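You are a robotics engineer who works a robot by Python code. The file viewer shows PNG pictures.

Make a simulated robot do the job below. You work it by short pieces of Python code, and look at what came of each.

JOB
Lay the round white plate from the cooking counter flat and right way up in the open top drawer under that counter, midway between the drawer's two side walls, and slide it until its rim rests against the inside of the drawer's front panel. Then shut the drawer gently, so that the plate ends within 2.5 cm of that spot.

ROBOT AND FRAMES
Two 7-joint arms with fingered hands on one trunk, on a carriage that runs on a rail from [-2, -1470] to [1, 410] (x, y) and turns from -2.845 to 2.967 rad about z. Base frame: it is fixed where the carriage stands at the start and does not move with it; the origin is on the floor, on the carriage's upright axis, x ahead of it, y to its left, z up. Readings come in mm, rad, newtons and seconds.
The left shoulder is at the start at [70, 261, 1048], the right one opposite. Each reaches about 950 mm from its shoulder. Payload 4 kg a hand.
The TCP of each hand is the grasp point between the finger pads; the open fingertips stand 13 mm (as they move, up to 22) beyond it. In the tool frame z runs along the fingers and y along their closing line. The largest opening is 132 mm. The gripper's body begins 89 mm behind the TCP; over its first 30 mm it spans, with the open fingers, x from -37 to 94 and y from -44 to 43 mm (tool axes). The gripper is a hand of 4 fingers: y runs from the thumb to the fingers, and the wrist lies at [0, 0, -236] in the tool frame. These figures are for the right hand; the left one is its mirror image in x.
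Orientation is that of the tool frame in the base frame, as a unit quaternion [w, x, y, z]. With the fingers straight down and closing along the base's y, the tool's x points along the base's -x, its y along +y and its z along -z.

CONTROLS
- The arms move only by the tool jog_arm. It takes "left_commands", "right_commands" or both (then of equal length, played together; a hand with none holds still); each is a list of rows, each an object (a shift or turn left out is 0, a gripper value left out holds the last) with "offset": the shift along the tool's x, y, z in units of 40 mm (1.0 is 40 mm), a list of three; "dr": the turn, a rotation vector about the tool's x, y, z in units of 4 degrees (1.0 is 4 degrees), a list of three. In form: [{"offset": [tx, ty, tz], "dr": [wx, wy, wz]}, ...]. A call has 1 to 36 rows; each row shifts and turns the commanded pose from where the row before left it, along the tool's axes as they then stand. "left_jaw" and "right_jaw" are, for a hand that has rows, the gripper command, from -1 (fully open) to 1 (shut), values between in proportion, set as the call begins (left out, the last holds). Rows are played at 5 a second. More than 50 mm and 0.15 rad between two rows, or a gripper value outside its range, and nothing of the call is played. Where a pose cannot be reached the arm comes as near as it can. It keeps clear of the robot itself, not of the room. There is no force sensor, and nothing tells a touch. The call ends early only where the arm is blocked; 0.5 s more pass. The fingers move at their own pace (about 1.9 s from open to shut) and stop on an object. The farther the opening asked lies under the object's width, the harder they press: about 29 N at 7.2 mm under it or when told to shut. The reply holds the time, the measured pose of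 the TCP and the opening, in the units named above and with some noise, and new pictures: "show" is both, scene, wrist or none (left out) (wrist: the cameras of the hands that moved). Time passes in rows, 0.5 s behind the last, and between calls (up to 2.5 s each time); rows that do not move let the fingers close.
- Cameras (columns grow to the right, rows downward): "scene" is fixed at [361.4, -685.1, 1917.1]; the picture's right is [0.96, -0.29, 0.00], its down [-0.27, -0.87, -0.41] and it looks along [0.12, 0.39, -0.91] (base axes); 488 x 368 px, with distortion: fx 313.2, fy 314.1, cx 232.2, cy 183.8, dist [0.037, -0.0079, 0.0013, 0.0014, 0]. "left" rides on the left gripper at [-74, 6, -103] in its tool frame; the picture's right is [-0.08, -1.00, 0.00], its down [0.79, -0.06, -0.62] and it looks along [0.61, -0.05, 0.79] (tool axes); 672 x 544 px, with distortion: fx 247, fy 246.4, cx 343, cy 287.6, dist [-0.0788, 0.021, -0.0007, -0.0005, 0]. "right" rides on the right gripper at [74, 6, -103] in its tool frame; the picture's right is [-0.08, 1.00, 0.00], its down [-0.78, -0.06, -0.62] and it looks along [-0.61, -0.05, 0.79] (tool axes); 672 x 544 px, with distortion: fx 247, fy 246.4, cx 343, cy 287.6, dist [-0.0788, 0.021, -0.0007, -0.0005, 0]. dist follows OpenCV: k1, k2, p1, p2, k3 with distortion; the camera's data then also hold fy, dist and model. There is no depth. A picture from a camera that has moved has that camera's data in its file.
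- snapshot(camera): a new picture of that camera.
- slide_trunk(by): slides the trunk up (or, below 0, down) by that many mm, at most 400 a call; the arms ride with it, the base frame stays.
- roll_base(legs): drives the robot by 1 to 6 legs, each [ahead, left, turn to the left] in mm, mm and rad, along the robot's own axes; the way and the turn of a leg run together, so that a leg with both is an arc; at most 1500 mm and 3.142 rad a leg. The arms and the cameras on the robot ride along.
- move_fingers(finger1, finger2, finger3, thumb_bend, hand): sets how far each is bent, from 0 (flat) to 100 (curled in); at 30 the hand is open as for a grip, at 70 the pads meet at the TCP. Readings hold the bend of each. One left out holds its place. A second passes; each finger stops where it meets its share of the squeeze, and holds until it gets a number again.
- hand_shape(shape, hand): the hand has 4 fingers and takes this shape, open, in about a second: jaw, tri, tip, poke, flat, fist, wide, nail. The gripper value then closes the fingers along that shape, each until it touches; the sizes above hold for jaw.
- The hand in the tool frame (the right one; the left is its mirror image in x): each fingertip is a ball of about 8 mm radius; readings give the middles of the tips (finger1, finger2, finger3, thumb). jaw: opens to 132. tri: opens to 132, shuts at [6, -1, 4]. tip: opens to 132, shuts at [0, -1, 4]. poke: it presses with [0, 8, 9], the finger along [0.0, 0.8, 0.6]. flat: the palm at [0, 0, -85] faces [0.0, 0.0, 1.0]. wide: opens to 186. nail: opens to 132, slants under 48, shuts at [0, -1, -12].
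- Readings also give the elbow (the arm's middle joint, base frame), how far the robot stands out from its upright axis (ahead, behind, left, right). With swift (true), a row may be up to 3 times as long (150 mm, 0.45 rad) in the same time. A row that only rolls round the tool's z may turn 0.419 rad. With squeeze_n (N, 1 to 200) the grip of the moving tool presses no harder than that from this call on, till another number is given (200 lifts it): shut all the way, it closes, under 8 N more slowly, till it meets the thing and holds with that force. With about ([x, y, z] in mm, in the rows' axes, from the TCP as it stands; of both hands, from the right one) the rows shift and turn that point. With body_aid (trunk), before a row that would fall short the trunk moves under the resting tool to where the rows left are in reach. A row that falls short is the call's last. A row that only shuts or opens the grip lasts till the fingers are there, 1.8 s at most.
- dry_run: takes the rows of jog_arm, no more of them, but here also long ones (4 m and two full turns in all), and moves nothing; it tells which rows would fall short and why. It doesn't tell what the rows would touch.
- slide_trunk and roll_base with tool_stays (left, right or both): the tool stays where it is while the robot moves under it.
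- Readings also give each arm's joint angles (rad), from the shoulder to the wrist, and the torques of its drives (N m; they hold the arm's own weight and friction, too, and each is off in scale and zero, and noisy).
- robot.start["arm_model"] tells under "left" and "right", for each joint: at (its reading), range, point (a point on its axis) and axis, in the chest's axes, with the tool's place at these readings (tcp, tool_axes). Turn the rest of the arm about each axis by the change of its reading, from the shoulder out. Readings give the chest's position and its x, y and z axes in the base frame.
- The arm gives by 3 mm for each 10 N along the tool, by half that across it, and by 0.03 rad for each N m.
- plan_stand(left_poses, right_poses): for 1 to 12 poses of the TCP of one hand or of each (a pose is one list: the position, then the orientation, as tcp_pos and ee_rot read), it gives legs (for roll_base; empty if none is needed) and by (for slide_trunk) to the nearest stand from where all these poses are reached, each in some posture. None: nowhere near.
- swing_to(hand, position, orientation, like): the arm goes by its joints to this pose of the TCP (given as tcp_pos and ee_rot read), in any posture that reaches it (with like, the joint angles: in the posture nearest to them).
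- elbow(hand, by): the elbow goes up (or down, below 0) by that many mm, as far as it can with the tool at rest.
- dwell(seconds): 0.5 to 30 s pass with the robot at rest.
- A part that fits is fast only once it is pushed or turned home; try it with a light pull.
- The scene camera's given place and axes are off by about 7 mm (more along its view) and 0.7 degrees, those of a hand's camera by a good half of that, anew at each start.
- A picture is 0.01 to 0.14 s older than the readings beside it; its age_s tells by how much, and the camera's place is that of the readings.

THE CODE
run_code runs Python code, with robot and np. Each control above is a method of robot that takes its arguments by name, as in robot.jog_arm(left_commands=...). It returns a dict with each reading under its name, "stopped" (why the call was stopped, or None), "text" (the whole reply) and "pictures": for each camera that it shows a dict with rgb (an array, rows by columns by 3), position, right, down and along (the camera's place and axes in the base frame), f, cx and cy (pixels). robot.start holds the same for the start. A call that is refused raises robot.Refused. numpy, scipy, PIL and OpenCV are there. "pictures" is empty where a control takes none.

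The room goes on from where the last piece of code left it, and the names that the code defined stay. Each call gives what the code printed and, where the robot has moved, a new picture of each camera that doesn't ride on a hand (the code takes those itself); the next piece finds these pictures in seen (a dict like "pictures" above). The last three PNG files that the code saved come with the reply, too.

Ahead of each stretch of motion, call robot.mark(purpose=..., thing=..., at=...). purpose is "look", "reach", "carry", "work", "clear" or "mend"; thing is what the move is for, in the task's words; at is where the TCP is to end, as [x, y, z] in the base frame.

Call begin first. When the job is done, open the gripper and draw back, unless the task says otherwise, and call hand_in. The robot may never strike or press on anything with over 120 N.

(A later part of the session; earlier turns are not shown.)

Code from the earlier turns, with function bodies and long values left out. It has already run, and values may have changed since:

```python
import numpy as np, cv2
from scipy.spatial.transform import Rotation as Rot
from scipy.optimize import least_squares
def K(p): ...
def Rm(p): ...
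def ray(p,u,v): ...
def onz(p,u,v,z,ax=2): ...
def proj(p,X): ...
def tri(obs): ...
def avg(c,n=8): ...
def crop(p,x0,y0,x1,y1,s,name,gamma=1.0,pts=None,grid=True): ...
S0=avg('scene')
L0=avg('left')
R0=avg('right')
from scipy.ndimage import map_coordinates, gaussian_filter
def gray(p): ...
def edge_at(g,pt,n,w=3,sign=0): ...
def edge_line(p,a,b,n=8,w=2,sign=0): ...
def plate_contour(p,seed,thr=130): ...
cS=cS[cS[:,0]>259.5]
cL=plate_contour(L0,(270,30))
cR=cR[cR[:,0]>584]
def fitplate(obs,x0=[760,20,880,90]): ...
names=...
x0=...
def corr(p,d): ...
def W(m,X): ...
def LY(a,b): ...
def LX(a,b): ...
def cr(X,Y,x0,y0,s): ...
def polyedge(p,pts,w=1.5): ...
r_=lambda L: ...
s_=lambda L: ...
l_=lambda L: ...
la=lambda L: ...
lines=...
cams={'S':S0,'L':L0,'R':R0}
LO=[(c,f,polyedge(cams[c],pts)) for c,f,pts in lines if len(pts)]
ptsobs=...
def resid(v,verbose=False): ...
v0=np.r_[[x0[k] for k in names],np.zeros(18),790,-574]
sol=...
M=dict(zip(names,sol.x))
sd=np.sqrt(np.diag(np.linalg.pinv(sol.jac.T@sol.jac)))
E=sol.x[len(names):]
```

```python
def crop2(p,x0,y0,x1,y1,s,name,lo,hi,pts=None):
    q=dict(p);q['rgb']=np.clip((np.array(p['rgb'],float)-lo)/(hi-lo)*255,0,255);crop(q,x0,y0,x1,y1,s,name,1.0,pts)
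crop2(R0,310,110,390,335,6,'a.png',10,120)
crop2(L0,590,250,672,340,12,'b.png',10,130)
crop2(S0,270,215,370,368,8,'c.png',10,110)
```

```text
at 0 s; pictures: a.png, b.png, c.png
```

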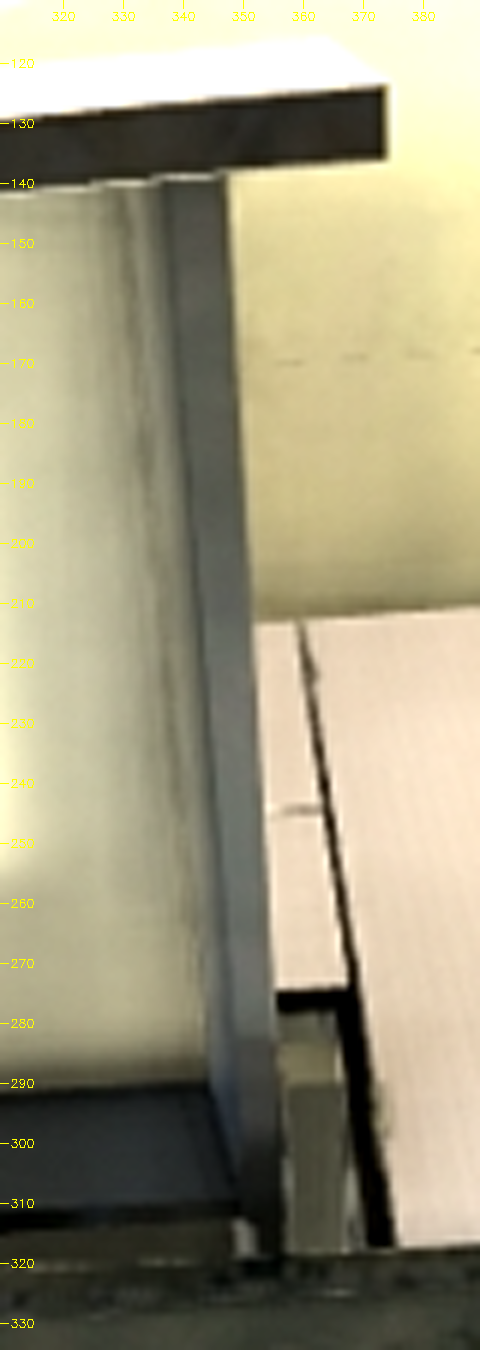

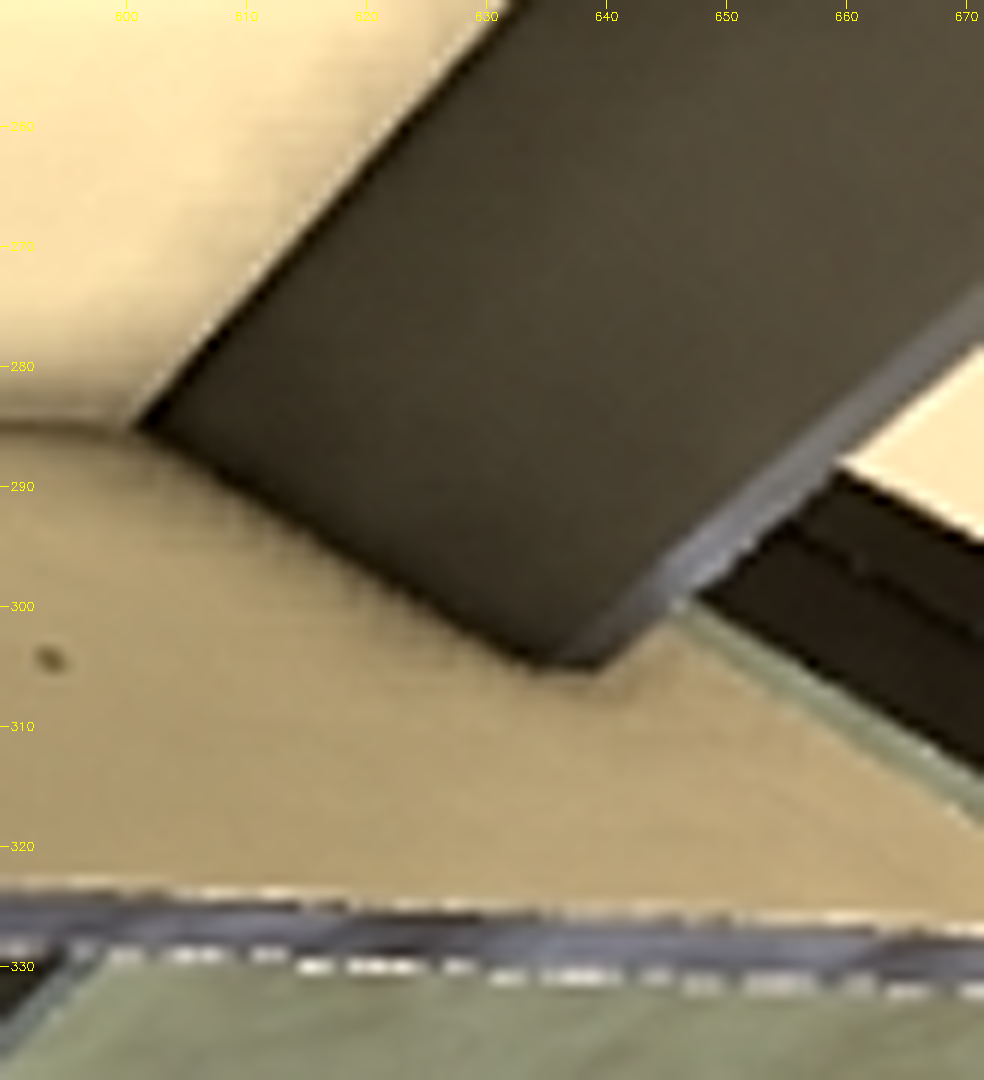

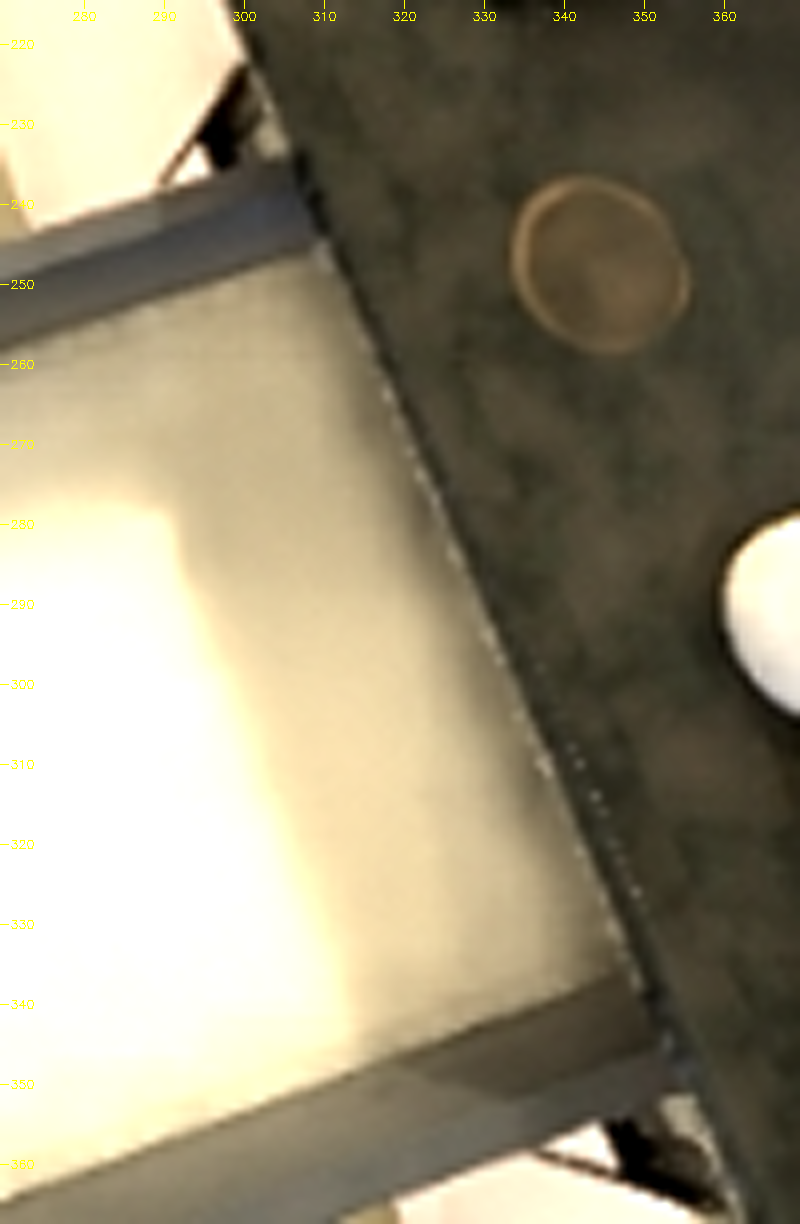

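```python
names=names+['ylt','yrt'] if 'ylt' not in names else names
x0.update(M); x0.update(ylt=-485,yrt=-868)
lines[5]=('R',LX('ylt','zw'),lines[5][2]); lines[11]=('L',LX('ylt','zw'),lines[11][2])
lines[12]=('L',LX('yro','zw'),[cr(X,Y,590,250,12) for X,Y in[(780,520),(880,432),(960,362)]])
lines.append(('L',LX('yrt','zw'),[cr(X,Y,590,250,12) for X,Y in[(700,532),(820,428),(950,316)]]))
lines.append(('S',LX('ylt','zw'),s_([(250,308),(400,256),(540,210)])))
lines.append(('R',LX('yrt','zw'),r_([(412,325),(470,460),(560,640)])))
LO=[(c,f,polyedge(cams[c],pts)) for c,f,pts in lines if len(pts)]
ptsobs[7]=('L',lambda m:W(m,[m['xi'],m['yrt'],m['zw']]),cr(540,670,590,250,12))
ptsobs[8]=('L',lambda m:W(m,[m['xi'],m['yro'],m['zw']]),cr(598,671,590,250,12))
_res=resid
def resid2(v,verbose=False):
    m=dict(zip(names,v)); return np.r_[_res(v,verbose),((m['ylt']-m['ylo'])+(m['yrt']-m['yro']))/0.5]
v0=np.r_[[x0[k] for k in names],np.zeros(18),790,-574]
sol=least_squares(resid2,v0,x_scale=np.r_[[0.01 if k=='yaw' else 5 for k in names],[5,5,5,.01,.01,.01]*3,5,5],loss='soft_l1')
M=dict(zip(names,sol.x)); sd=np.sqrt(np.diag(np.linalg.pinv(sol.jac.T@sol.jac)))
print(' '.join(f"{k}={M[k]:.3f}±{s:.1f}" for k,s in zip(names,sd))); E=sol.x[len(names):]; print(E.round(4)); resid2(sol.x,True);
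```

```text
xo=306.537±3.3 xi=322.747±3.2 zp=811.636±4.4 ypl=-429.172±3.2 ypr=-926.600±6.6 yli=-505.958±3.7 ylo=-469.909±3.4 yri=-851.498±5.8 yro=-887.500±6.0 zw=727.035±4.9 zf=633.151±5.7 xb=761.542±4.7 xc=700.871±3.5 zc=846.686±5.2 yaw=0.001±0.0 px=815.762±4.1 py=70.250±3.5 pz=869.380±4.5 pr=100.764±1.0 zcb=830.000±10.0 hx=276.410±3.5 hz=734.344±5.9 hyl=-619.445±4.3 hyr=-737.776±5.2 ylt=-488.753±3.5 yrt=-868.735±5.9
[ 1.006100e+00 -6.856700e+00  6.066300e+00 -1.900000e-03 -1.100000e-03
 -6.200000e-03 -2.001000e+00 -7.792000e-01 -1.744700e+00  1.800000e-03
 -2.500000e-03 -1.800000e-03  1.607100e+00  2.418800e+00  4.467000e-01
  2.200000e-03  1.600000e-03  2.800000e-03  8.037399e+02 -5.776468e+02]
R [-0.  -0.   0.   0.   0.1]
R [ 0.1  0.   0.  -0.1 -0.1]
R [ 0.2  0.1  0.1 -0. ]
R [-0.   0.  -0.1]
R [-0.2 -0.2  0.1]
R [ 0.9  0.7 -0.4]
R [-0.1  0.1  0.2]
L [ 0.1  0.  -0.1]
L [-0.2  0.1 -0. ]
L [-0.   0.2  0.6]
L [-0.2 -0.3 -0.4]
L [-0.1 -0.1  0.   0.1]
L [-0.  -0.1 -0.2]
L [-0.   0.  -0.1  0.  -0.   0.1  0.1]
S [-0.  -0.1 -0. ]
S [ 0.3  0.2 -0.1]
S [0.1 0.1 0.1]
S [0.  0.1]
S [-0.1  0.  -0. ]
S [0.  0.1 0.2]
L [0.3 0.2 0.2]
S [-0.3 -0.2 -0.2]
R [-1.5  0.2 -0. ]
pt R [-0.4 -0.1]
pt R [0.1 0. ]
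pt R [-0.1 -0.1]
pt R [-0.   0.2]
pt R [ 0.4 -0.4]
pt R [ 0.  -0.5]
pt L [-0.7  0. ]
pt L [-0.7 -0.1]
pt L [0.5 0.2]
pt S [-0.1  0.2]
pt S [-0.3  0.1]
pt R [0.1 0.1]
pt R [-0.   0.1]
at 0 s; pictures: none, as the robot has not moved
```

```python
Sc,Lc,Rc=[corr(cams[k],E[6*i:6*i+6]) for i,k in enumerate('SLR')]
def q2R(q): return Rot.from_quat([q[1],q[2],q[3],q[0]]).as_matrix()
def R2q(R): x=Rot.from_matrix(R).as_quat(); return [float(x[3]),float(x[0]),float(x[1]),float(x[2])]
def toolcam(p,pos,R):
    q=dict(p);q['position']=R.T@(np.array(p['position'])-pos)
    for k in('right','down','along'): q[k]=R.T@np.array(p[k])
    return q
st=robot.start
Rt=toolcam(R0,np.array(st['right_tcp_pos']),q2R(st['right_ee_rot']))
print(Rt['position'],Rt['along'])
for nm,uv,x in [('thumb hub1',(362/2,701/2),10),('thumb hub2',(372/2,595/2),9),('f hub1',(1101/2,567/2),33),('f hub2',(1046/2,463/2),32)]:
    print(nm,onz(Rt,uv[0],uv[1],x,0).round(1))
print(proj(Rt,st['right_fingertips']))
crop(R0,120,240,300,544,4,'a.png',0.6,pts=proj(Rt,st['right_fingertips']))
crop(R0,420,190,640,520,4,'b.png',0.6,pts=proj(Rt,st['right_fingertips']))
# neighbours
print('door handles',onz(Lc,323,102,790),onz(Lc,376,107,790), tri([(Lc,323.3,102.3),(Sc,256.5,127.5)]), tri([(Lc,376.5,107),(Sc,262.5,142)]))
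print('cooker base',[onz(Sc,u,v,847).round() for u,v in[(300,71),(312,81),(325,84),(343,78)]])
print('hotplate',[onz(Sc,u,v,847).round() for u,v in[(303,147),(335,213)]],[onz(Sc,u,v,905).round() for u,v in[(307,139),(338,207)]])
print('panhandle',[onz(Sc,326,91,z).round() for z in(980,1020,1060)])
crop2(S0,250,72,312,125,18,'c.png',150,235)
```

```text
[  74.3           3.49359281 -103.20719359] [-0.6159     -0.04632711  0.78649423]
thumb hub1 [ 10.  -58.3 -51.1]
thumb hub2 [  9.  -73.2 -19.9]
f hub1 [ 33.   54.9 -54.3]
f hub2 [ 32.   66.4 -22.7]
[[497.33569372 223.39563582]
 [487.06494581 263.55648056]
 [474.97229588 296.24247631]
 [210.51522018 281.67629992]]
door handles [697.31970274  15.1903541  790.        ] [697.23856165 -58.8818058  790.        ] (array([697.14217178,  15.14829227, 782.72950231]), [array([ 0.1, -0.1]), array([-0., -0.])]) (array([697.55357549, -60.6447425 , 781.66489279]), [array([ 0.1, -0.2]), array([-0.1, -0. ])])
cooker base [array([961., 198., 847.]), array([989., 130., 847.]), array([1036.,   97.,  847.]), array([1124.,  104.,  847.])]
hotplate [array([ 824., -167.,  847.]), array([ 826., -455.,  847.])] [array([ 827., -167.,  905.]), array([ 820., -451.,  905.])]
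panhandle [array([943., -32., 980.]), array([ 918.,  -60., 1020.]), array([ 893.,  -88., 1060.])]
at 0 s; pictures: a.png, b.png, c.png
```

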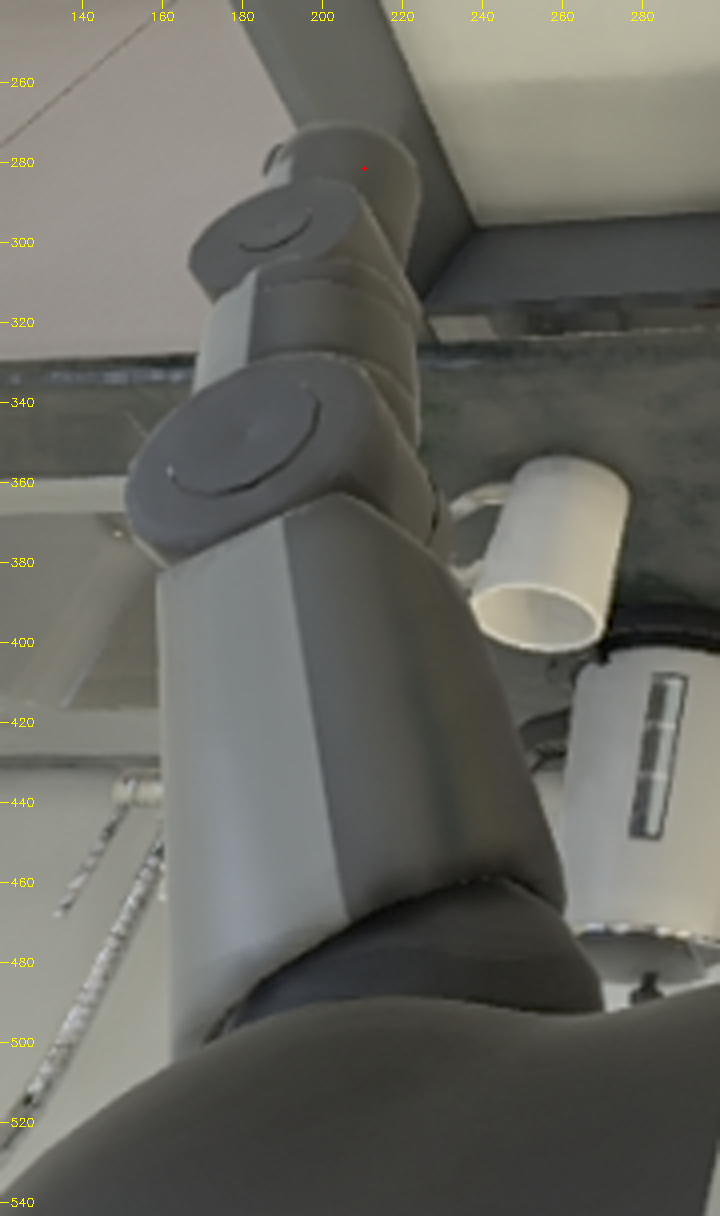

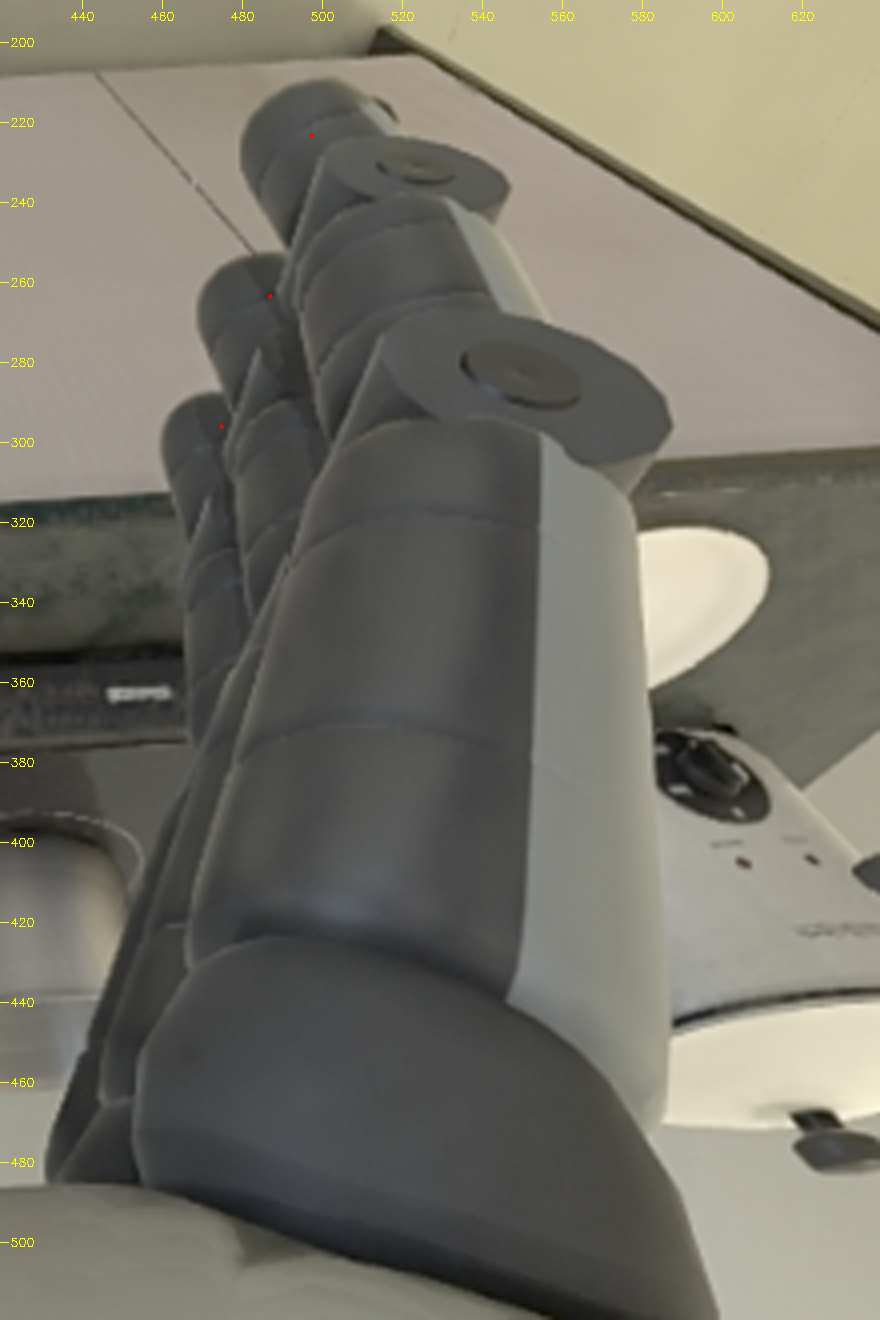

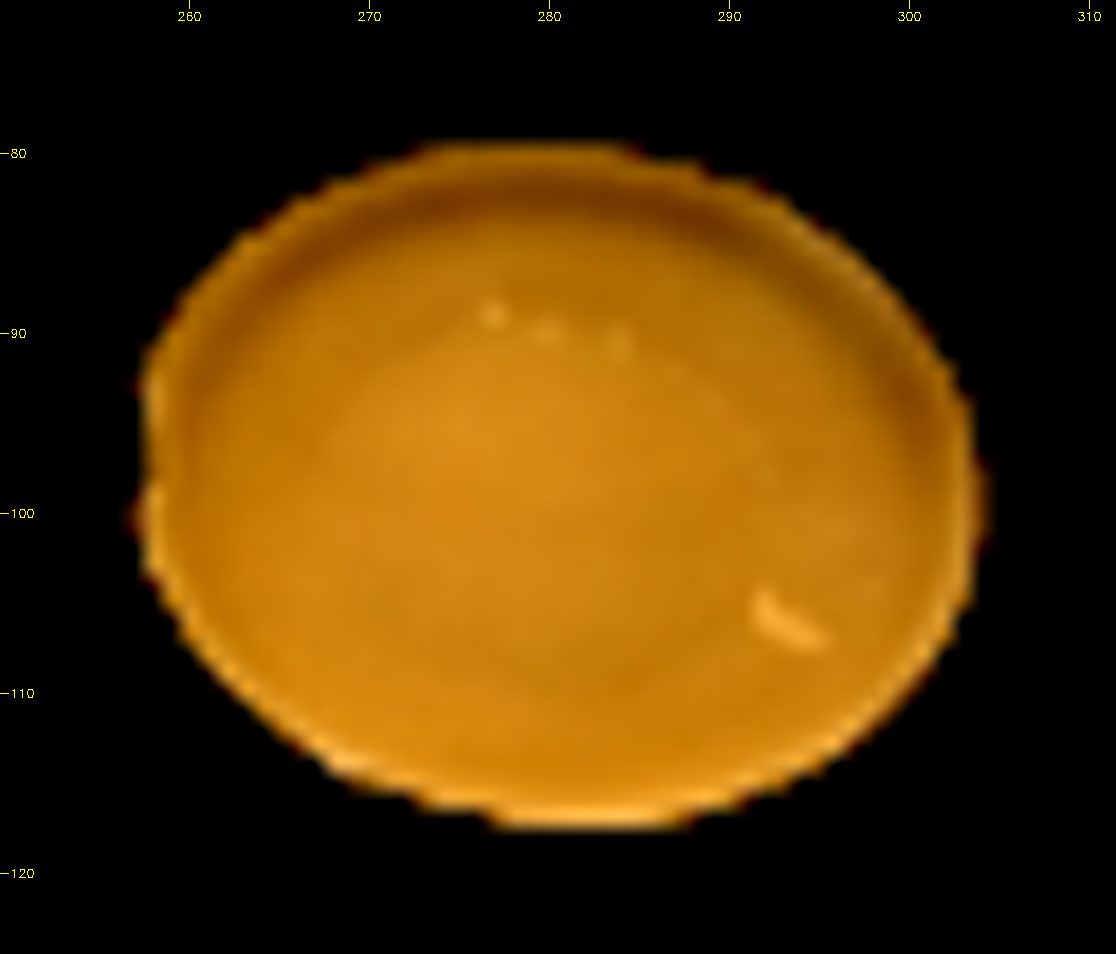

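```python
from scipy.spatial.transform import Slerp
from scipy.interpolate import CubicSpline, PchipInterpolator
def ori(th,hd=0):
    # thumb on top, fingers pointing along heading hd (deg), th deg below the horizontal
    c,s=np.cos(np.radians(th)),np.sin(np.radians(th))
    R=np.array([[0,-1,0],[-s,0,-c],[c,0,-s]]).T
    return Rot.from_euler('z',hd,degrees=True).as_matrix()@R
CMD={h:(np.array(st[h+'_tcp_pos']),q2R(st[h+'_ee_rot'])) for h in('left','right')}
CMD['left']=(np.array([625.7,-16.6,1106.0]),np.diag([-1.,1,-1]))
CMD['right']=(np.array([348.2,-481.2,1141.4]),np.diag([-1.,1,-1]))
def path(start,wps,v=35,w=0.11,ease=True,nmin=2):
    Ps=np.array([start[0]]+[np.array(a,float) for a,_ in wps]);Rs=Rot.from_matrix([start[1]]+[b for _,b in wps])
    seg=np.maximum(np.linalg.norm(np.diff(Ps,axis=0),axis=1)/v,(Rs[:-1].inv()*Rs[1:]).magnitude()/w)+1e-6
    T=np.r_[0,np.cumsum(seg)];fp=PchipInterpolator(T,Ps) if len(T)>2 else (lambda t:Ps[0]+np.outer(t/T[-1],Ps[1]-Ps[0]))
    sl=Slerp(T,Rs);n=max(nmin,int(np.ceil(T[-1]))+(2 if ease else 0))
    while True:
        sp=np.ones(n)
        if ease and n>=5: sp[[0,-1]]=0.35; sp[[1,-2]]=0.75
        t=np.clip(np.cumsum(sp)/sp.sum()*T[-1],0,T[-1]);poses=list(zip(fp(t),sl(t).as_matrix()))
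        pp=np.array([start[0]]+[a for a,_ in poses])
        if np.linalg.norm(np.diff(pp,axis=0),axis=1).max()<min(48,v*1.25): return poses
        n+=1
def rows_of(start,poses):
    p,R=start;rows=[]
    for p2,R2 in poses:
        rows.append({'offset':[float(a) for a in R.T@(p2-p)/40],'dr':[float(a) for a in Rot.from_matrix(R.T@R2).as_rotvec()/np.radians(4)]});p,R=p2,R2
    return rows
def show(r,h='left'):
    print('t',r['t'],'stopped',r['stopped'])
    p=np.array(r[h+'_tcp_pos']);R=q2R(r[h+'_ee_rot'])
    print(h,'tcp',p,'err',(p-CMD[h][0]).round(1),'rot err',np.degrees(Rot.from_matrix(R@CMD[h][1].T).as_rotvec()).round(2),'w',r[h+'_grip_width'],'bend',r[h+'_bend'])
    print(' tips tool',r[h+'_fingertips']);print(' tips base',(p+np.array(r[h+'_fingertips'])@R.T).round(1).tolist())
    print(' q',r[h+'_joint angles'],'tau',r[h+'_joint torques'],'elbow',r[h+'_elbow'],'chest',r['chest position'])
LAST=[st]
def play(h,poses,jaw=None,**kw):
    a={h+'_commands':rows_of(CMD[h],poses)}
    if jaw is not None:a[h+'_jaw']=jaw
    r=robot.jog_arm(**a,**kw);CMD[h]=poses[-1];LAST[0]=r;show(r,h);return r
def dry(h,poses,start=None):
    r=robot.dry_run(**{h+'_commands':rows_of(start or CMD[h],poses)});print(r.get('text') if isinstance(r,dict) else r)
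def jawv(w): return float(np.clip(1-w/66,-1,1))
TH=np.array([0,-45,12.])
Rd=ori(50)
pre=np.array([750,70,915])-Rd@TH
print(pre)
p1=path(CMD['left'],[(pre,Rd)])
print(len(p1)); dry('left',p1)
down=np.array([748,70,867])-Rd@TH
full=[(pre,Rd),(down,Rd),(down+[-77,0,0],Rd),((676,70,858),ori(15)),((660,70,930),ori(15))]
dry('left',full)
dry('left',full+[((560,0,940),ori(20,-45)),((480,-100,930),ori(20,-90))])
```

```text
[707.81454874  70.         895.26709088]
18
every row is in reach
left fingertips at the last pose, as now bent (base frame): [[654.0, 93.0, 844.0], [654.0, 70.0, 844.0], [654.0, 47.0, 844.0], [768.0, 70.0, 941.0]]
Traceback (most recent call last):
  File "code9", line 51, in <module>
    dry('left',full)
    ~~~^^^^^^^^^^^^^
  File "code9", line 41, in dry
    r=robot.dry_run(**{h+'_commands':rows_of(start or CMD[h],poses)});print(r.get('text') if isinstance(r,dict) else r)
                                     ~~~~~~~^^^^^^^^^^^^^^^^^^^^^^^
  File "code9", line 27, in rows_of
    rows.append({'offset':[float(a) for a in R.T@(p2-p)/40],'dr':[float(a) for a in Rot.from_matrix(R.T@R2).as_rotvec()/np.radians(4)]});p,R=p2,R2
                                                  ~~^~
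TypeError: unsupported operand type(s) for -: 'tuple' and 'tuple'
at 0 s; pictures: scene
```

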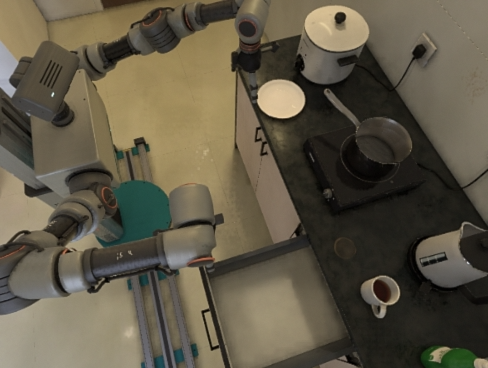

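```python
def rows_of(start,poses):
    p,R=start;p=np.array(p,float);rows=[]
    for p2,R2 in poses:
        p2=np.array(p2,float)
        rows.append({'offset':[float(a) for a in R.T@(p2-p)/40],'dr':[float(a) for a in Rot.from_matrix(R.T@R2).as_rotvec()/np.radians(4)]});p,R=p2,R2
    return rows
dry('left',full)
dry('left',full+[((560,0,940),ori(20,-45)),((480,-100,930),ori(20,-90))])
# with the base at y=-500 the drawer poses look like this from here
dry('left',full+[((560,0,940),ori(20,-45)),((480,-100,930),ori(20,-90)),((480,-110,720),ori(45,-90)),((480,-110,655),ori(60,-90)),((560,-130,740),ori(80,-90)),((600,-179,650),ori(90,-90)),((520,-179,650),ori(90,-90)),((520,-179,900),ori(90,-90))])
```

```text
every row is in reach
left fingertips at the last pose, as now bent (base frame): [[646.0, 93.0, 858.0], [646.0, 70.0, 858.0], [646.0, 47.0, 858.0], [683.0, 70.0, 1003.0]]
every row is in reach
left fingertips at the last pose, as now bent (base frame): [[503.0, -79.0, 859.0], [480.0, -79.0, 859.0], [457.0, -79.0, 859.0], [480.0, -130.0, 1000.0]]
left hand would fall short: row 10, 11, 12, 13 (row 10: joint 3, 5 at its end (1 is at the shoulder); short by 107.0 mm and 0.314 rad; another posture of the arm reaches the last pose; with body_aid the robot looks for a place from which the rows are in reach)
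left fingertips at the last pose, as now bent (base frame): [[543.0, -105.0, 895.0], [520.0, -105.0, 895.0], [497.0, -105.0, 895.0], [520.0, -255.0, 896.0]]
at 0 s; pictures: scene
```

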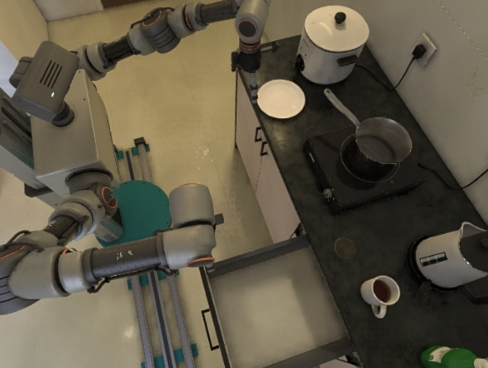

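```python
AM=st['arm_model']
def fk(h,q,chest=np.array([0,0,1047.]),allp=False):
    m=AM[h];R=np.eye(3);t=np.zeros(3);pts=[];axs=[]
    for i in range(7):
        a=np.array(m['axis'][i]);a=a/np.linalg.norm(a);p=np.array(m['point'][i])
        pts.append(R@p+t+chest);axs.append(R@a)
        Ri=Rot.from_rotvec(a*(q[i]-m['at'][i])).as_matrix()
        t=t+R@(p-Ri@p);R=R@Ri
    P_=R@np.array(m['tcp'])+t+chest;RR=R@np.array(m['tool_axes']).T
    return (P_,RR,np.array(pts),np.array(axs)) if allp else (P_,RR)
def ik(h,p,R,q0,chest=np.array([0,0,1047.]),k=0.0):
    rg=np.array(AM[h]['range']);q=np.array(q0,float)
    for it in range(60):
        P_,RR,pts,axs=fk(h,q,chest,True)
        e=np.r_[(np.array(p)-P_)/300,Rot.from_matrix(R@RR.T).as_rotvec()]
        J=np.r_[np.cross(axs,P_-pts).T/300,axs.T]
        Jp=J.T@np.linalg.inv(J@J.T+1e-4*np.eye(6));dq=Jp@e
        if it<3: dq+=k*(np.eye(7)-Jp@J)@((rg.mean(1)-q)/(rg[:,1]-rg[:,0])**2)
        q=np.clip(q+dq*min(1,0.2/np.abs(dq).max()),rg[:,0],rg[:,1])
        if np.abs(e).max()<1e-4 and it>3:break
    return q,np.linalg.norm(e)
def drawer_seq(yb):
    s=np.array([0,-yb,0])
    return [((560,20,940),ori(20,-45)),(np.array((480,-610,930))+s,ori(20,-90)),(np.array((480,-610,720))+s,ori(45,-90)),(np.array((480,-610,655))+s,ori(60,-90)),(np.array((560,-630,740))+s,ori(80,-90)),(np.array((600,-679,650))+s,ori(90,-90)),(np.array((520,-679,650))+s,ori(90,-90)),(np.array((520,-679,900))+s,ori(90,-90))]
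for yb in(-600,-700,-800):
    print(yb);dry('left',full+drawer_seq(yb))
q=np.array(AM['left']['at']);cur=CMD['left']
for wp in full+drawer_seq(-700):
    for p,R in path(cur,[wp],v=20,w=0.05,ease=False): q,e=ik('left',p,R,q,k=0.3)
    cur=(np.array(wp[0],float),wp[1]);print(cur[0].round(),q.round(2),round(e,4),fk('left',q,allp=True)[2][3].round())
```

```text
-600
left hand would fall short: row 9, 10, 11, 12, 13 (row 9: joint 3, 5 at its end (1 is at the shoulder); short by 10.0 mm and 0.035 rad; another posture of the arm reaches the last pose; with body_aid the robot looks for a place from which the rows are in reach)
left fingertips at the last pose, as now bent (base frame): [[543.0, -5.0, 895.0], [520.0, -5.0, 895.0], [497.0, -5.0, 895.0], [520.0, -155.0, 896.0]]
-700
left hand would fall short: row 9, 10, 11, 12, 13 (row 9: joint 3, 5 at its end (1 is at the shoulder); short by 64.0 mm and 0.279 rad; another posture of the arm reaches the last pose; with body_aid the robot looks for a place from which the rows are in reach)
left fingertips at the last pose, as now bent (base frame): [[543.0, 95.0, 895.0], [520.0, 95.0, 895.0], [497.0, 95.0, 895.0], [520.0, -55.0, 896.0]]
-800
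left hand would fall short: row 7, 8, 9, 10, 11, 12, 13 (row 7: joint 3, 5 at its end (1 is at the shoulder); short by 32.0 mm and 0.122 rad; another posture of the arm reaches the last pose; with body_aid the robot looks for a place from which the rows are in reach)
left fingertips at the last pose, as now bent (base frame): [[543.0, 195.0, 895.0], [520.0, 195.0, 895.0], [497.0, 195.0, 895.0], [520.0, 45.0, 896.0]]
[708.  70. 895.] [ 1.71  0.39 -1.58  1.49 -2.08  1.31  1.17] 0.0 [ 423.  375. 1095.]
[706.  70. 847.] [ 1.63  0.39 -1.6   1.51 -2.16  1.28  1.21] 0.0 [ 426.  375. 1066.]
[629.  70. 847.] [ 1.62  0.45 -1.57  1.79 -2.21  1.43  1.38] 0.0 [ 418.  396. 1064.]
[676.  70. 858.] [ 1.74  0.33 -1.97  1.93 -2.86  1.47  1.93] 0.0012 [ 428.  355. 1097.]
[660.  70. 930.] [ 1.75  0.43 -1.75  2.02 -2.78  1.53  1.73] 0.0 [ 418.  387. 1103.]
[560.  20. 940.] [ 1.36  0.79 -1.26  2.18 -2.4   0.8   0.84] 0.0 [348. 506. 996.]
[480.  90. 930.] [ 0.96  0.98 -1.03  1.92 -0.9   0.86 -1.07] 0.0 [267. 555. 927.]
[480.  90. 720.] [ 0.94  0.87 -1.28  1.79 -1.38  0.9  -0.94] 0.0 [287. 527. 900.]
[480.  90. 655.] [ 1.03  0.77 -1.41  1.73 -1.65  1.   -0.73] 0.0 [321. 497. 902.]
[560.  70. 740.] [ 1.37  0.48 -1.49  1.48 -1.65  1.4  -0.59] 0.0 [408. 406. 981.]
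[600.  21. 650.] [ 1.33  0.18 -1.63  1.08 -1.73  1.37 -0.65] 0.0 [431. 298. 957.]
[520.  21. 650.] [ 1.34  0.27 -1.69  1.41 -1.76  1.36 -0.4 ] 0.0 [427. 331. 961.]
[520.  21. 900.] [ 1.73  0.3  -1.55  1.48 -1.42  1.65 -0.38] 0.0 [ 431.  340. 1106.]
at 0 s; pictures: scene
```

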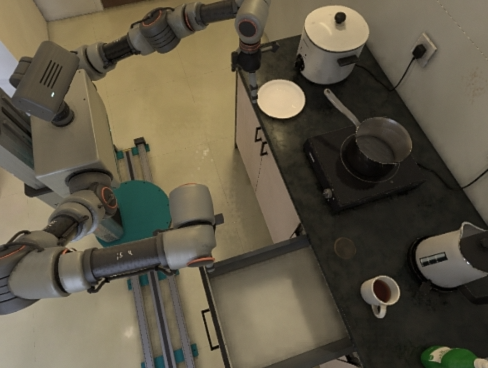

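```python
def seq(hd,thg,yb=-680,dz=0,hd0=None):
    hd0=hd if hd0 is None else hd0
    Rd=ori(50,hd0);u=np.array([np.cos(np.radians(hd)),np.sin(np.radians(hd)),0])
    pre=np.array([750,70,915])-Rd@TH;down=np.array([748,70,867])-Rd@TH
    g=np.array([749,70,858])-74*u
    L=[(pre,Rd),(down,Rd),(down+[-77,0,0],Rd),(g,ori(thg,hd)),(g+[-10,0,70],ori(thg,hd))]+drawer_seq(yb)
    return [(np.array(a,float)+[0,0,dz],b) for a,b in L]
for hd,thg,dz in[(-10,15,0),(-20,15,0),(-30,15,0),(0,25,0),(-20,25,0),(0,15,100),(-20,15,100),(-20,15,-100),(-20,10,0),(-30,10,0)]:
    r=robot.dry_run(left_commands=rows_of(CMD['left'],seq(hd,thg,dz=dz)));print(hd,thg,dz,r['text'].split('\n')[0][:150])
print({k:v for k,v in r.items() if k not in('pictures',)})
for hd in(0,-20,-30):
  q=np.array(AM['left']['at']);cur=CMD['left']
  for wp in seq(hd,15)[:6]:
    for p,R in path(cur,[wp],v=20,w=0.05,ease=False): q,e=ik('left',p,R,q,k=0.3)
    cur=(np.array(wp[0],float),wp[1]);print(hd,cur[0].round(),q.round(2),round(e,4),fk('left',q,allp=True)[2][3].round())
```

```text
-10 15 0 left hand would fall short: row 9, 10, 11, 12, 13 (row 9: joint 3, 5 at its end (1 is at the shoulder); short by 47.0 mm and 0.209 rad; another postur
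-20 15 0 left hand would fall short: row 4 (row 4: joint 5 at its end (1 is at the shoulder); short by 4.0 mm and 0.052 rad; another posture of the arm reaches
-30 15 0 every row is in reach
0 25 0 left hand would fall short: row 9, 10, 11, 12, 13 (row 9: joint 3, 5 at its end (1 is at the shoulder); short by 47.0 mm and 0.209 rad; another postur
-20 25 0 every row is in reach
0 15 100 every row is in reach
-20 15 100 every row is in reach
-20 15 -100 left hand would fall short: row 4 (row 4: joint 5 at its end (1 is at the shoulder); short by 18.0 mm and 0.227 rad; another posture of the arm reache
-20 10 0 left hand would fall short: row 4 (row 4: joint 5 at its end (1 is at the shoulder); short by 9.0 mm and 0.122 rad; another posture of the arm reaches
-30 10 0 every row is in reach
{'stopped': None, 'text': 'every row is in reach\nleft fingertips at the last pose, as now bent (base frame): [[543.0, 75.0, 895.0], [520.0, 75.0, 895.0], [497.0, 75.0, 895.0], [520.0, -75.0, 896.0]]', 'every row is in reach': '', 'left fingertips at the last pose, as now bent (base frame)': [[543.0, 75.0, 895.0], [520.0, 75.0, 895.0], [497.0, 75.0, 895.0], [520.0, -75.0, 896.0]]}
0 [708.  70. 895.] [ 1.71  0.39 -1.58  1.49 -2.08  1.31  1.17] 0.0 [ 423.  375. 1095.]
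0 [706.  70. 847.] [ 1.63  0.39 -1.6   1.51 -2.16  1.28  1.21] 0.0 [ 426.  375. 1066.]
0 [629.  70. 847.] [ 1.62  0.45 -1.57  1.79 -2.21  1.43  1.38] 0.0 [ 418.  396. 1064.]
0 [675.  70. 858.] [ 1.74  0.33 -1.97  1.93 -2.86  1.47  1.93] 0.0012 [ 428.  355. 1097.]
0 [665.  70. 928.] [ 1.74  0.42 -1.75  2.   -2.79  1.52  1.72] 0.0 [ 418.  386. 1101.]
0 [560.  20. 940.] [ 1.36  0.79 -1.26  2.18 -2.4   0.8   0.84] 0.0 [348. 506. 996.]
-20 [710.  84. 895.] [ 1.62  0.54 -1.5   1.51 -1.96  1.12  0.71] 0.0 [ 405.  426. 1067.]
-20 [708.  84. 847.] [ 1.54  0.55 -1.5   1.53 -2.05  1.08  0.74] 0.0 [ 405.  427. 1039.]
-20 [631.  84. 847.] [ 1.52  0.63 -1.47  1.83 -2.13  1.2   0.93] 0.0 [ 390.  454. 1035.]
-20 [679.  95. 858.] [ 0.86  0.66 -0.9   2.01 -2.86  0.95  0.86] 0.0688 [317. 470. 860.]
-20 [669.  95. 928.] [ 0.91  0.63 -0.77  2.07 -2.78  1.09  0.75] 0.0 [331. 463. 872.]
-20 [560.  20. 940.] [ 0.97  0.68 -0.83  2.17 -2.34  0.98  0.5 ] 0.0 [333. 477. 893.]
-30 [713.  91. 895.] [ 1.58  0.59 -1.45  1.47 -1.84  1.04  0.42] 0.0 [ 397.  442. 1053.]
-30 [711.  91. 847.] [ 1.5   0.59 -1.46  1.49 -1.92  0.99  0.44] 0.0 [ 396.  444. 1027.]
-30 [634.  91. 847.] [ 1.48  0.69 -1.43  1.79 -2.02  1.09  0.65] 0.0 [ 376.  475. 1024.]
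-30 [685. 107. 858.] [ 0.96  0.79 -1.01  1.91 -2.68  0.65  0.75] 0.0 [311. 506. 899.]
-30 [675. 107. 928.] [ 1.01  0.78 -0.9   1.97 -2.52  0.79  0.65] 0.0 [319. 506. 914.]
-30 [560.  20. 940.] [ 1.02  0.7  -0.88  2.17 -2.34  0.95  0.54] 0.0 [336. 483. 906.]
at 0 s; pictures: scene
```

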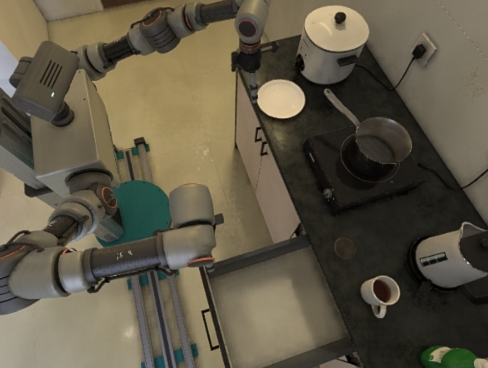

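```python
for hd,thg in[(0,10),(-8,10),(-8,20),(0,30)]:
    r=robot.dry_run(left_commands=rows_of(CMD['left'],seq(hd,thg,dz=140)));print(hd,thg,r['text'].split('\n')[0][:150])
HD=-8
Rd=ori(50,HD);pre=np.array([750,70,915])-Rd@TH
robot.mark(purpose='reach',thing='round white plate',at=[float(a) for a in pre])
r=robot.slide_trunk(by=-140)
for h in CMD: CMD[h]=(CMD[h][0]+[0,0,-140],CMD[h][1])
show(r);show(r,'right')
p1=path(CMD['left'],[(pre,Rd)])
# lowest hand points along the way
tips=np.array([[23,74,5],[-23,74,5],[0,-76,4],[23,43,13],[-23,43,13],[0,-45,12],[-94,6,-103]])
for p,R in p1: X=p+tips@R.T; X=X[X[:,0]>685]; print(p.round(), X[:,2].min().round() if len(X) else None)
dry('left',p1)
```

```text
0 10 every row is in reach
-8 10 every row is in reach
-8 20 every row is in reach
0 30 every row is in reach
t 2.3 stopped None
left tcp [625.7 -16.8 968.1] err [ 0.  -0.2  2.1] rot err [-0.11  0.    0.  ] w 132.0 bend [30.0, 30.0, 30.0, 30.0]
 tips tool [[-23.1, 73.7, 5.1], [-0.2, 73.4, 5.3], [23.3, 74.4, 5.4], [0.0, -76.2, 4.0]]
 tips base [[648.8, 56.9, 962.9], [625.9, 56.6, 962.7], [602.4, 57.6, 962.6], [625.7, -93.0, 964.3]]
 q [1.988, -0.126, -1.356, 0.438, -1.527, 2.009, -0.953] tau [23.13, 2.34, 3.06, 0.31, 0.61, 0.24, -0.04] elbow [403.4, 184.0, 1059.6] chest [-1.6, -1.1, 907.8]
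t 2.3 stopped None
right tcp [ 347.6 -482.8 1002.7] err [-0.6 -1.6  1.3] rot err [-0.11  0.    0.  ] w 132.0 bend [30.0, 30.0, 30.0, 30.0]
 tips tool [[22.4, 73.7, 5.3], [-0.2, 74.6, 4.8], [-23.1, 73.9, 5.0], [0.4, -75.3, 3.8]]
 tips base [[325.2, -409.1, 997.3], [347.8, -408.2, 997.8], [370.7, -408.9, 997.6], [347.2, -558.1, 999.1]]
 q [0.288, 2.489, -0.225, 1.688, -0.684, 1.627, 1.466] tau [2.54, 10.33, 8.09, -4.39, 0.48, -0.11, 0.26] elbow [18.5, -493.6, 1196.0] chest [-1.6, -1.1, 907.8]
[628. -14. 964.] 1068.0
[632. -10. 961.] 1067.0
[637.  -4. 956.] 1064.0
[643.   2. 952.] 1060.0
[648.   8. 947.] 1056.0
[653.  14. 942.] 955.0
[659.  21. 938.] 954.0
[664.  27. 933.] 936.0
[670.  33. 928.] 934.0
[675.  39. 924.] 931.0
[681.  45. 919.] 929.0
[686.  51. 914.] 926.0
[691.  57. 910.] 924.0
[697.  63. 905.] 921.0
[702.  69. 900.] 918.0
[706.  74. 897.] 860.0
[708.  76. 895.] 858.0
every row is in reach
left fingertips at the last pose, as now bent (base frame): [[659.0, 106.0, 844.0], [655.0, 83.0, 844.0], [652.0, 61.0, 844.0], [769.0, 67.0, 941.0]]
at 2 s; pictures: scene
```

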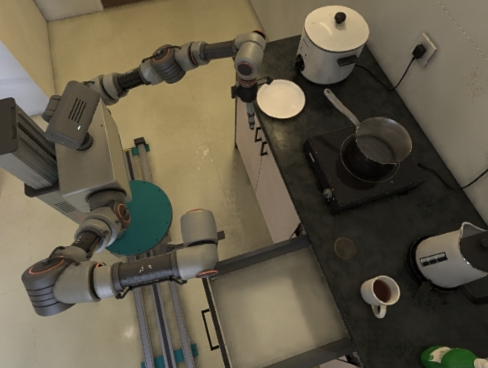

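```python
S1=avg('scene');L1=avg('left');R1=avg('right')
CMD['left']=(CMD['left'][0]+[0,0,2],CMD['left'][1]);CMD['right']=(np.array([347.8,-482.3,1002.7]),CMD['right'][1])
TH=np.array([0,-50,11.])
pre=np.array([750,70,915])-Rd@TH
p1=path(CMD['left'],[(pre,Rd)])
r=play('left',p1,jaw=jawv(80))
S2=avg('scene');L2=avg('left');r2=r
crop(L2,0,0,672,544,2,'a.png',0.7)
crop(S2,190,20,340,150,7,'b.png',0.7)
crop(R1,0,0,672,544,2,'c.png',0.7)
```

```text
t 6.1 stopped None
left tcp [706.2  75.9 888.8] err [ 1.1 -0.4 -2.5] rot err [ 0.25  0.11 -0.02] w 78.8 bend [46.0, 46.0, 46.0, 48.0]
 tips tool [[-23.4, 46.7, 5.7], [-0.5, 47.2, 6.2], [23.1, 46.3, 6.2], [0.3, -47.9, 3.9]]
 tips base [[677.6, 103.7, 854.6], [674.3, 81.0, 853.8], [671.7, 57.6, 854.3], [745.0, 70.0, 916.5]]
 q [1.789, 0.426, -1.358, 1.412, -1.944, 1.438, 0.84] tau [23.25, -1.08, 8.44, -1.11, 0.23, 0.02, -0.07] elbow [411.5, 387.5, 992.6] chest [-1.4, -1.3, 907.8]
at 6 s; pictures: scene, a.png, b.png, c.png
```

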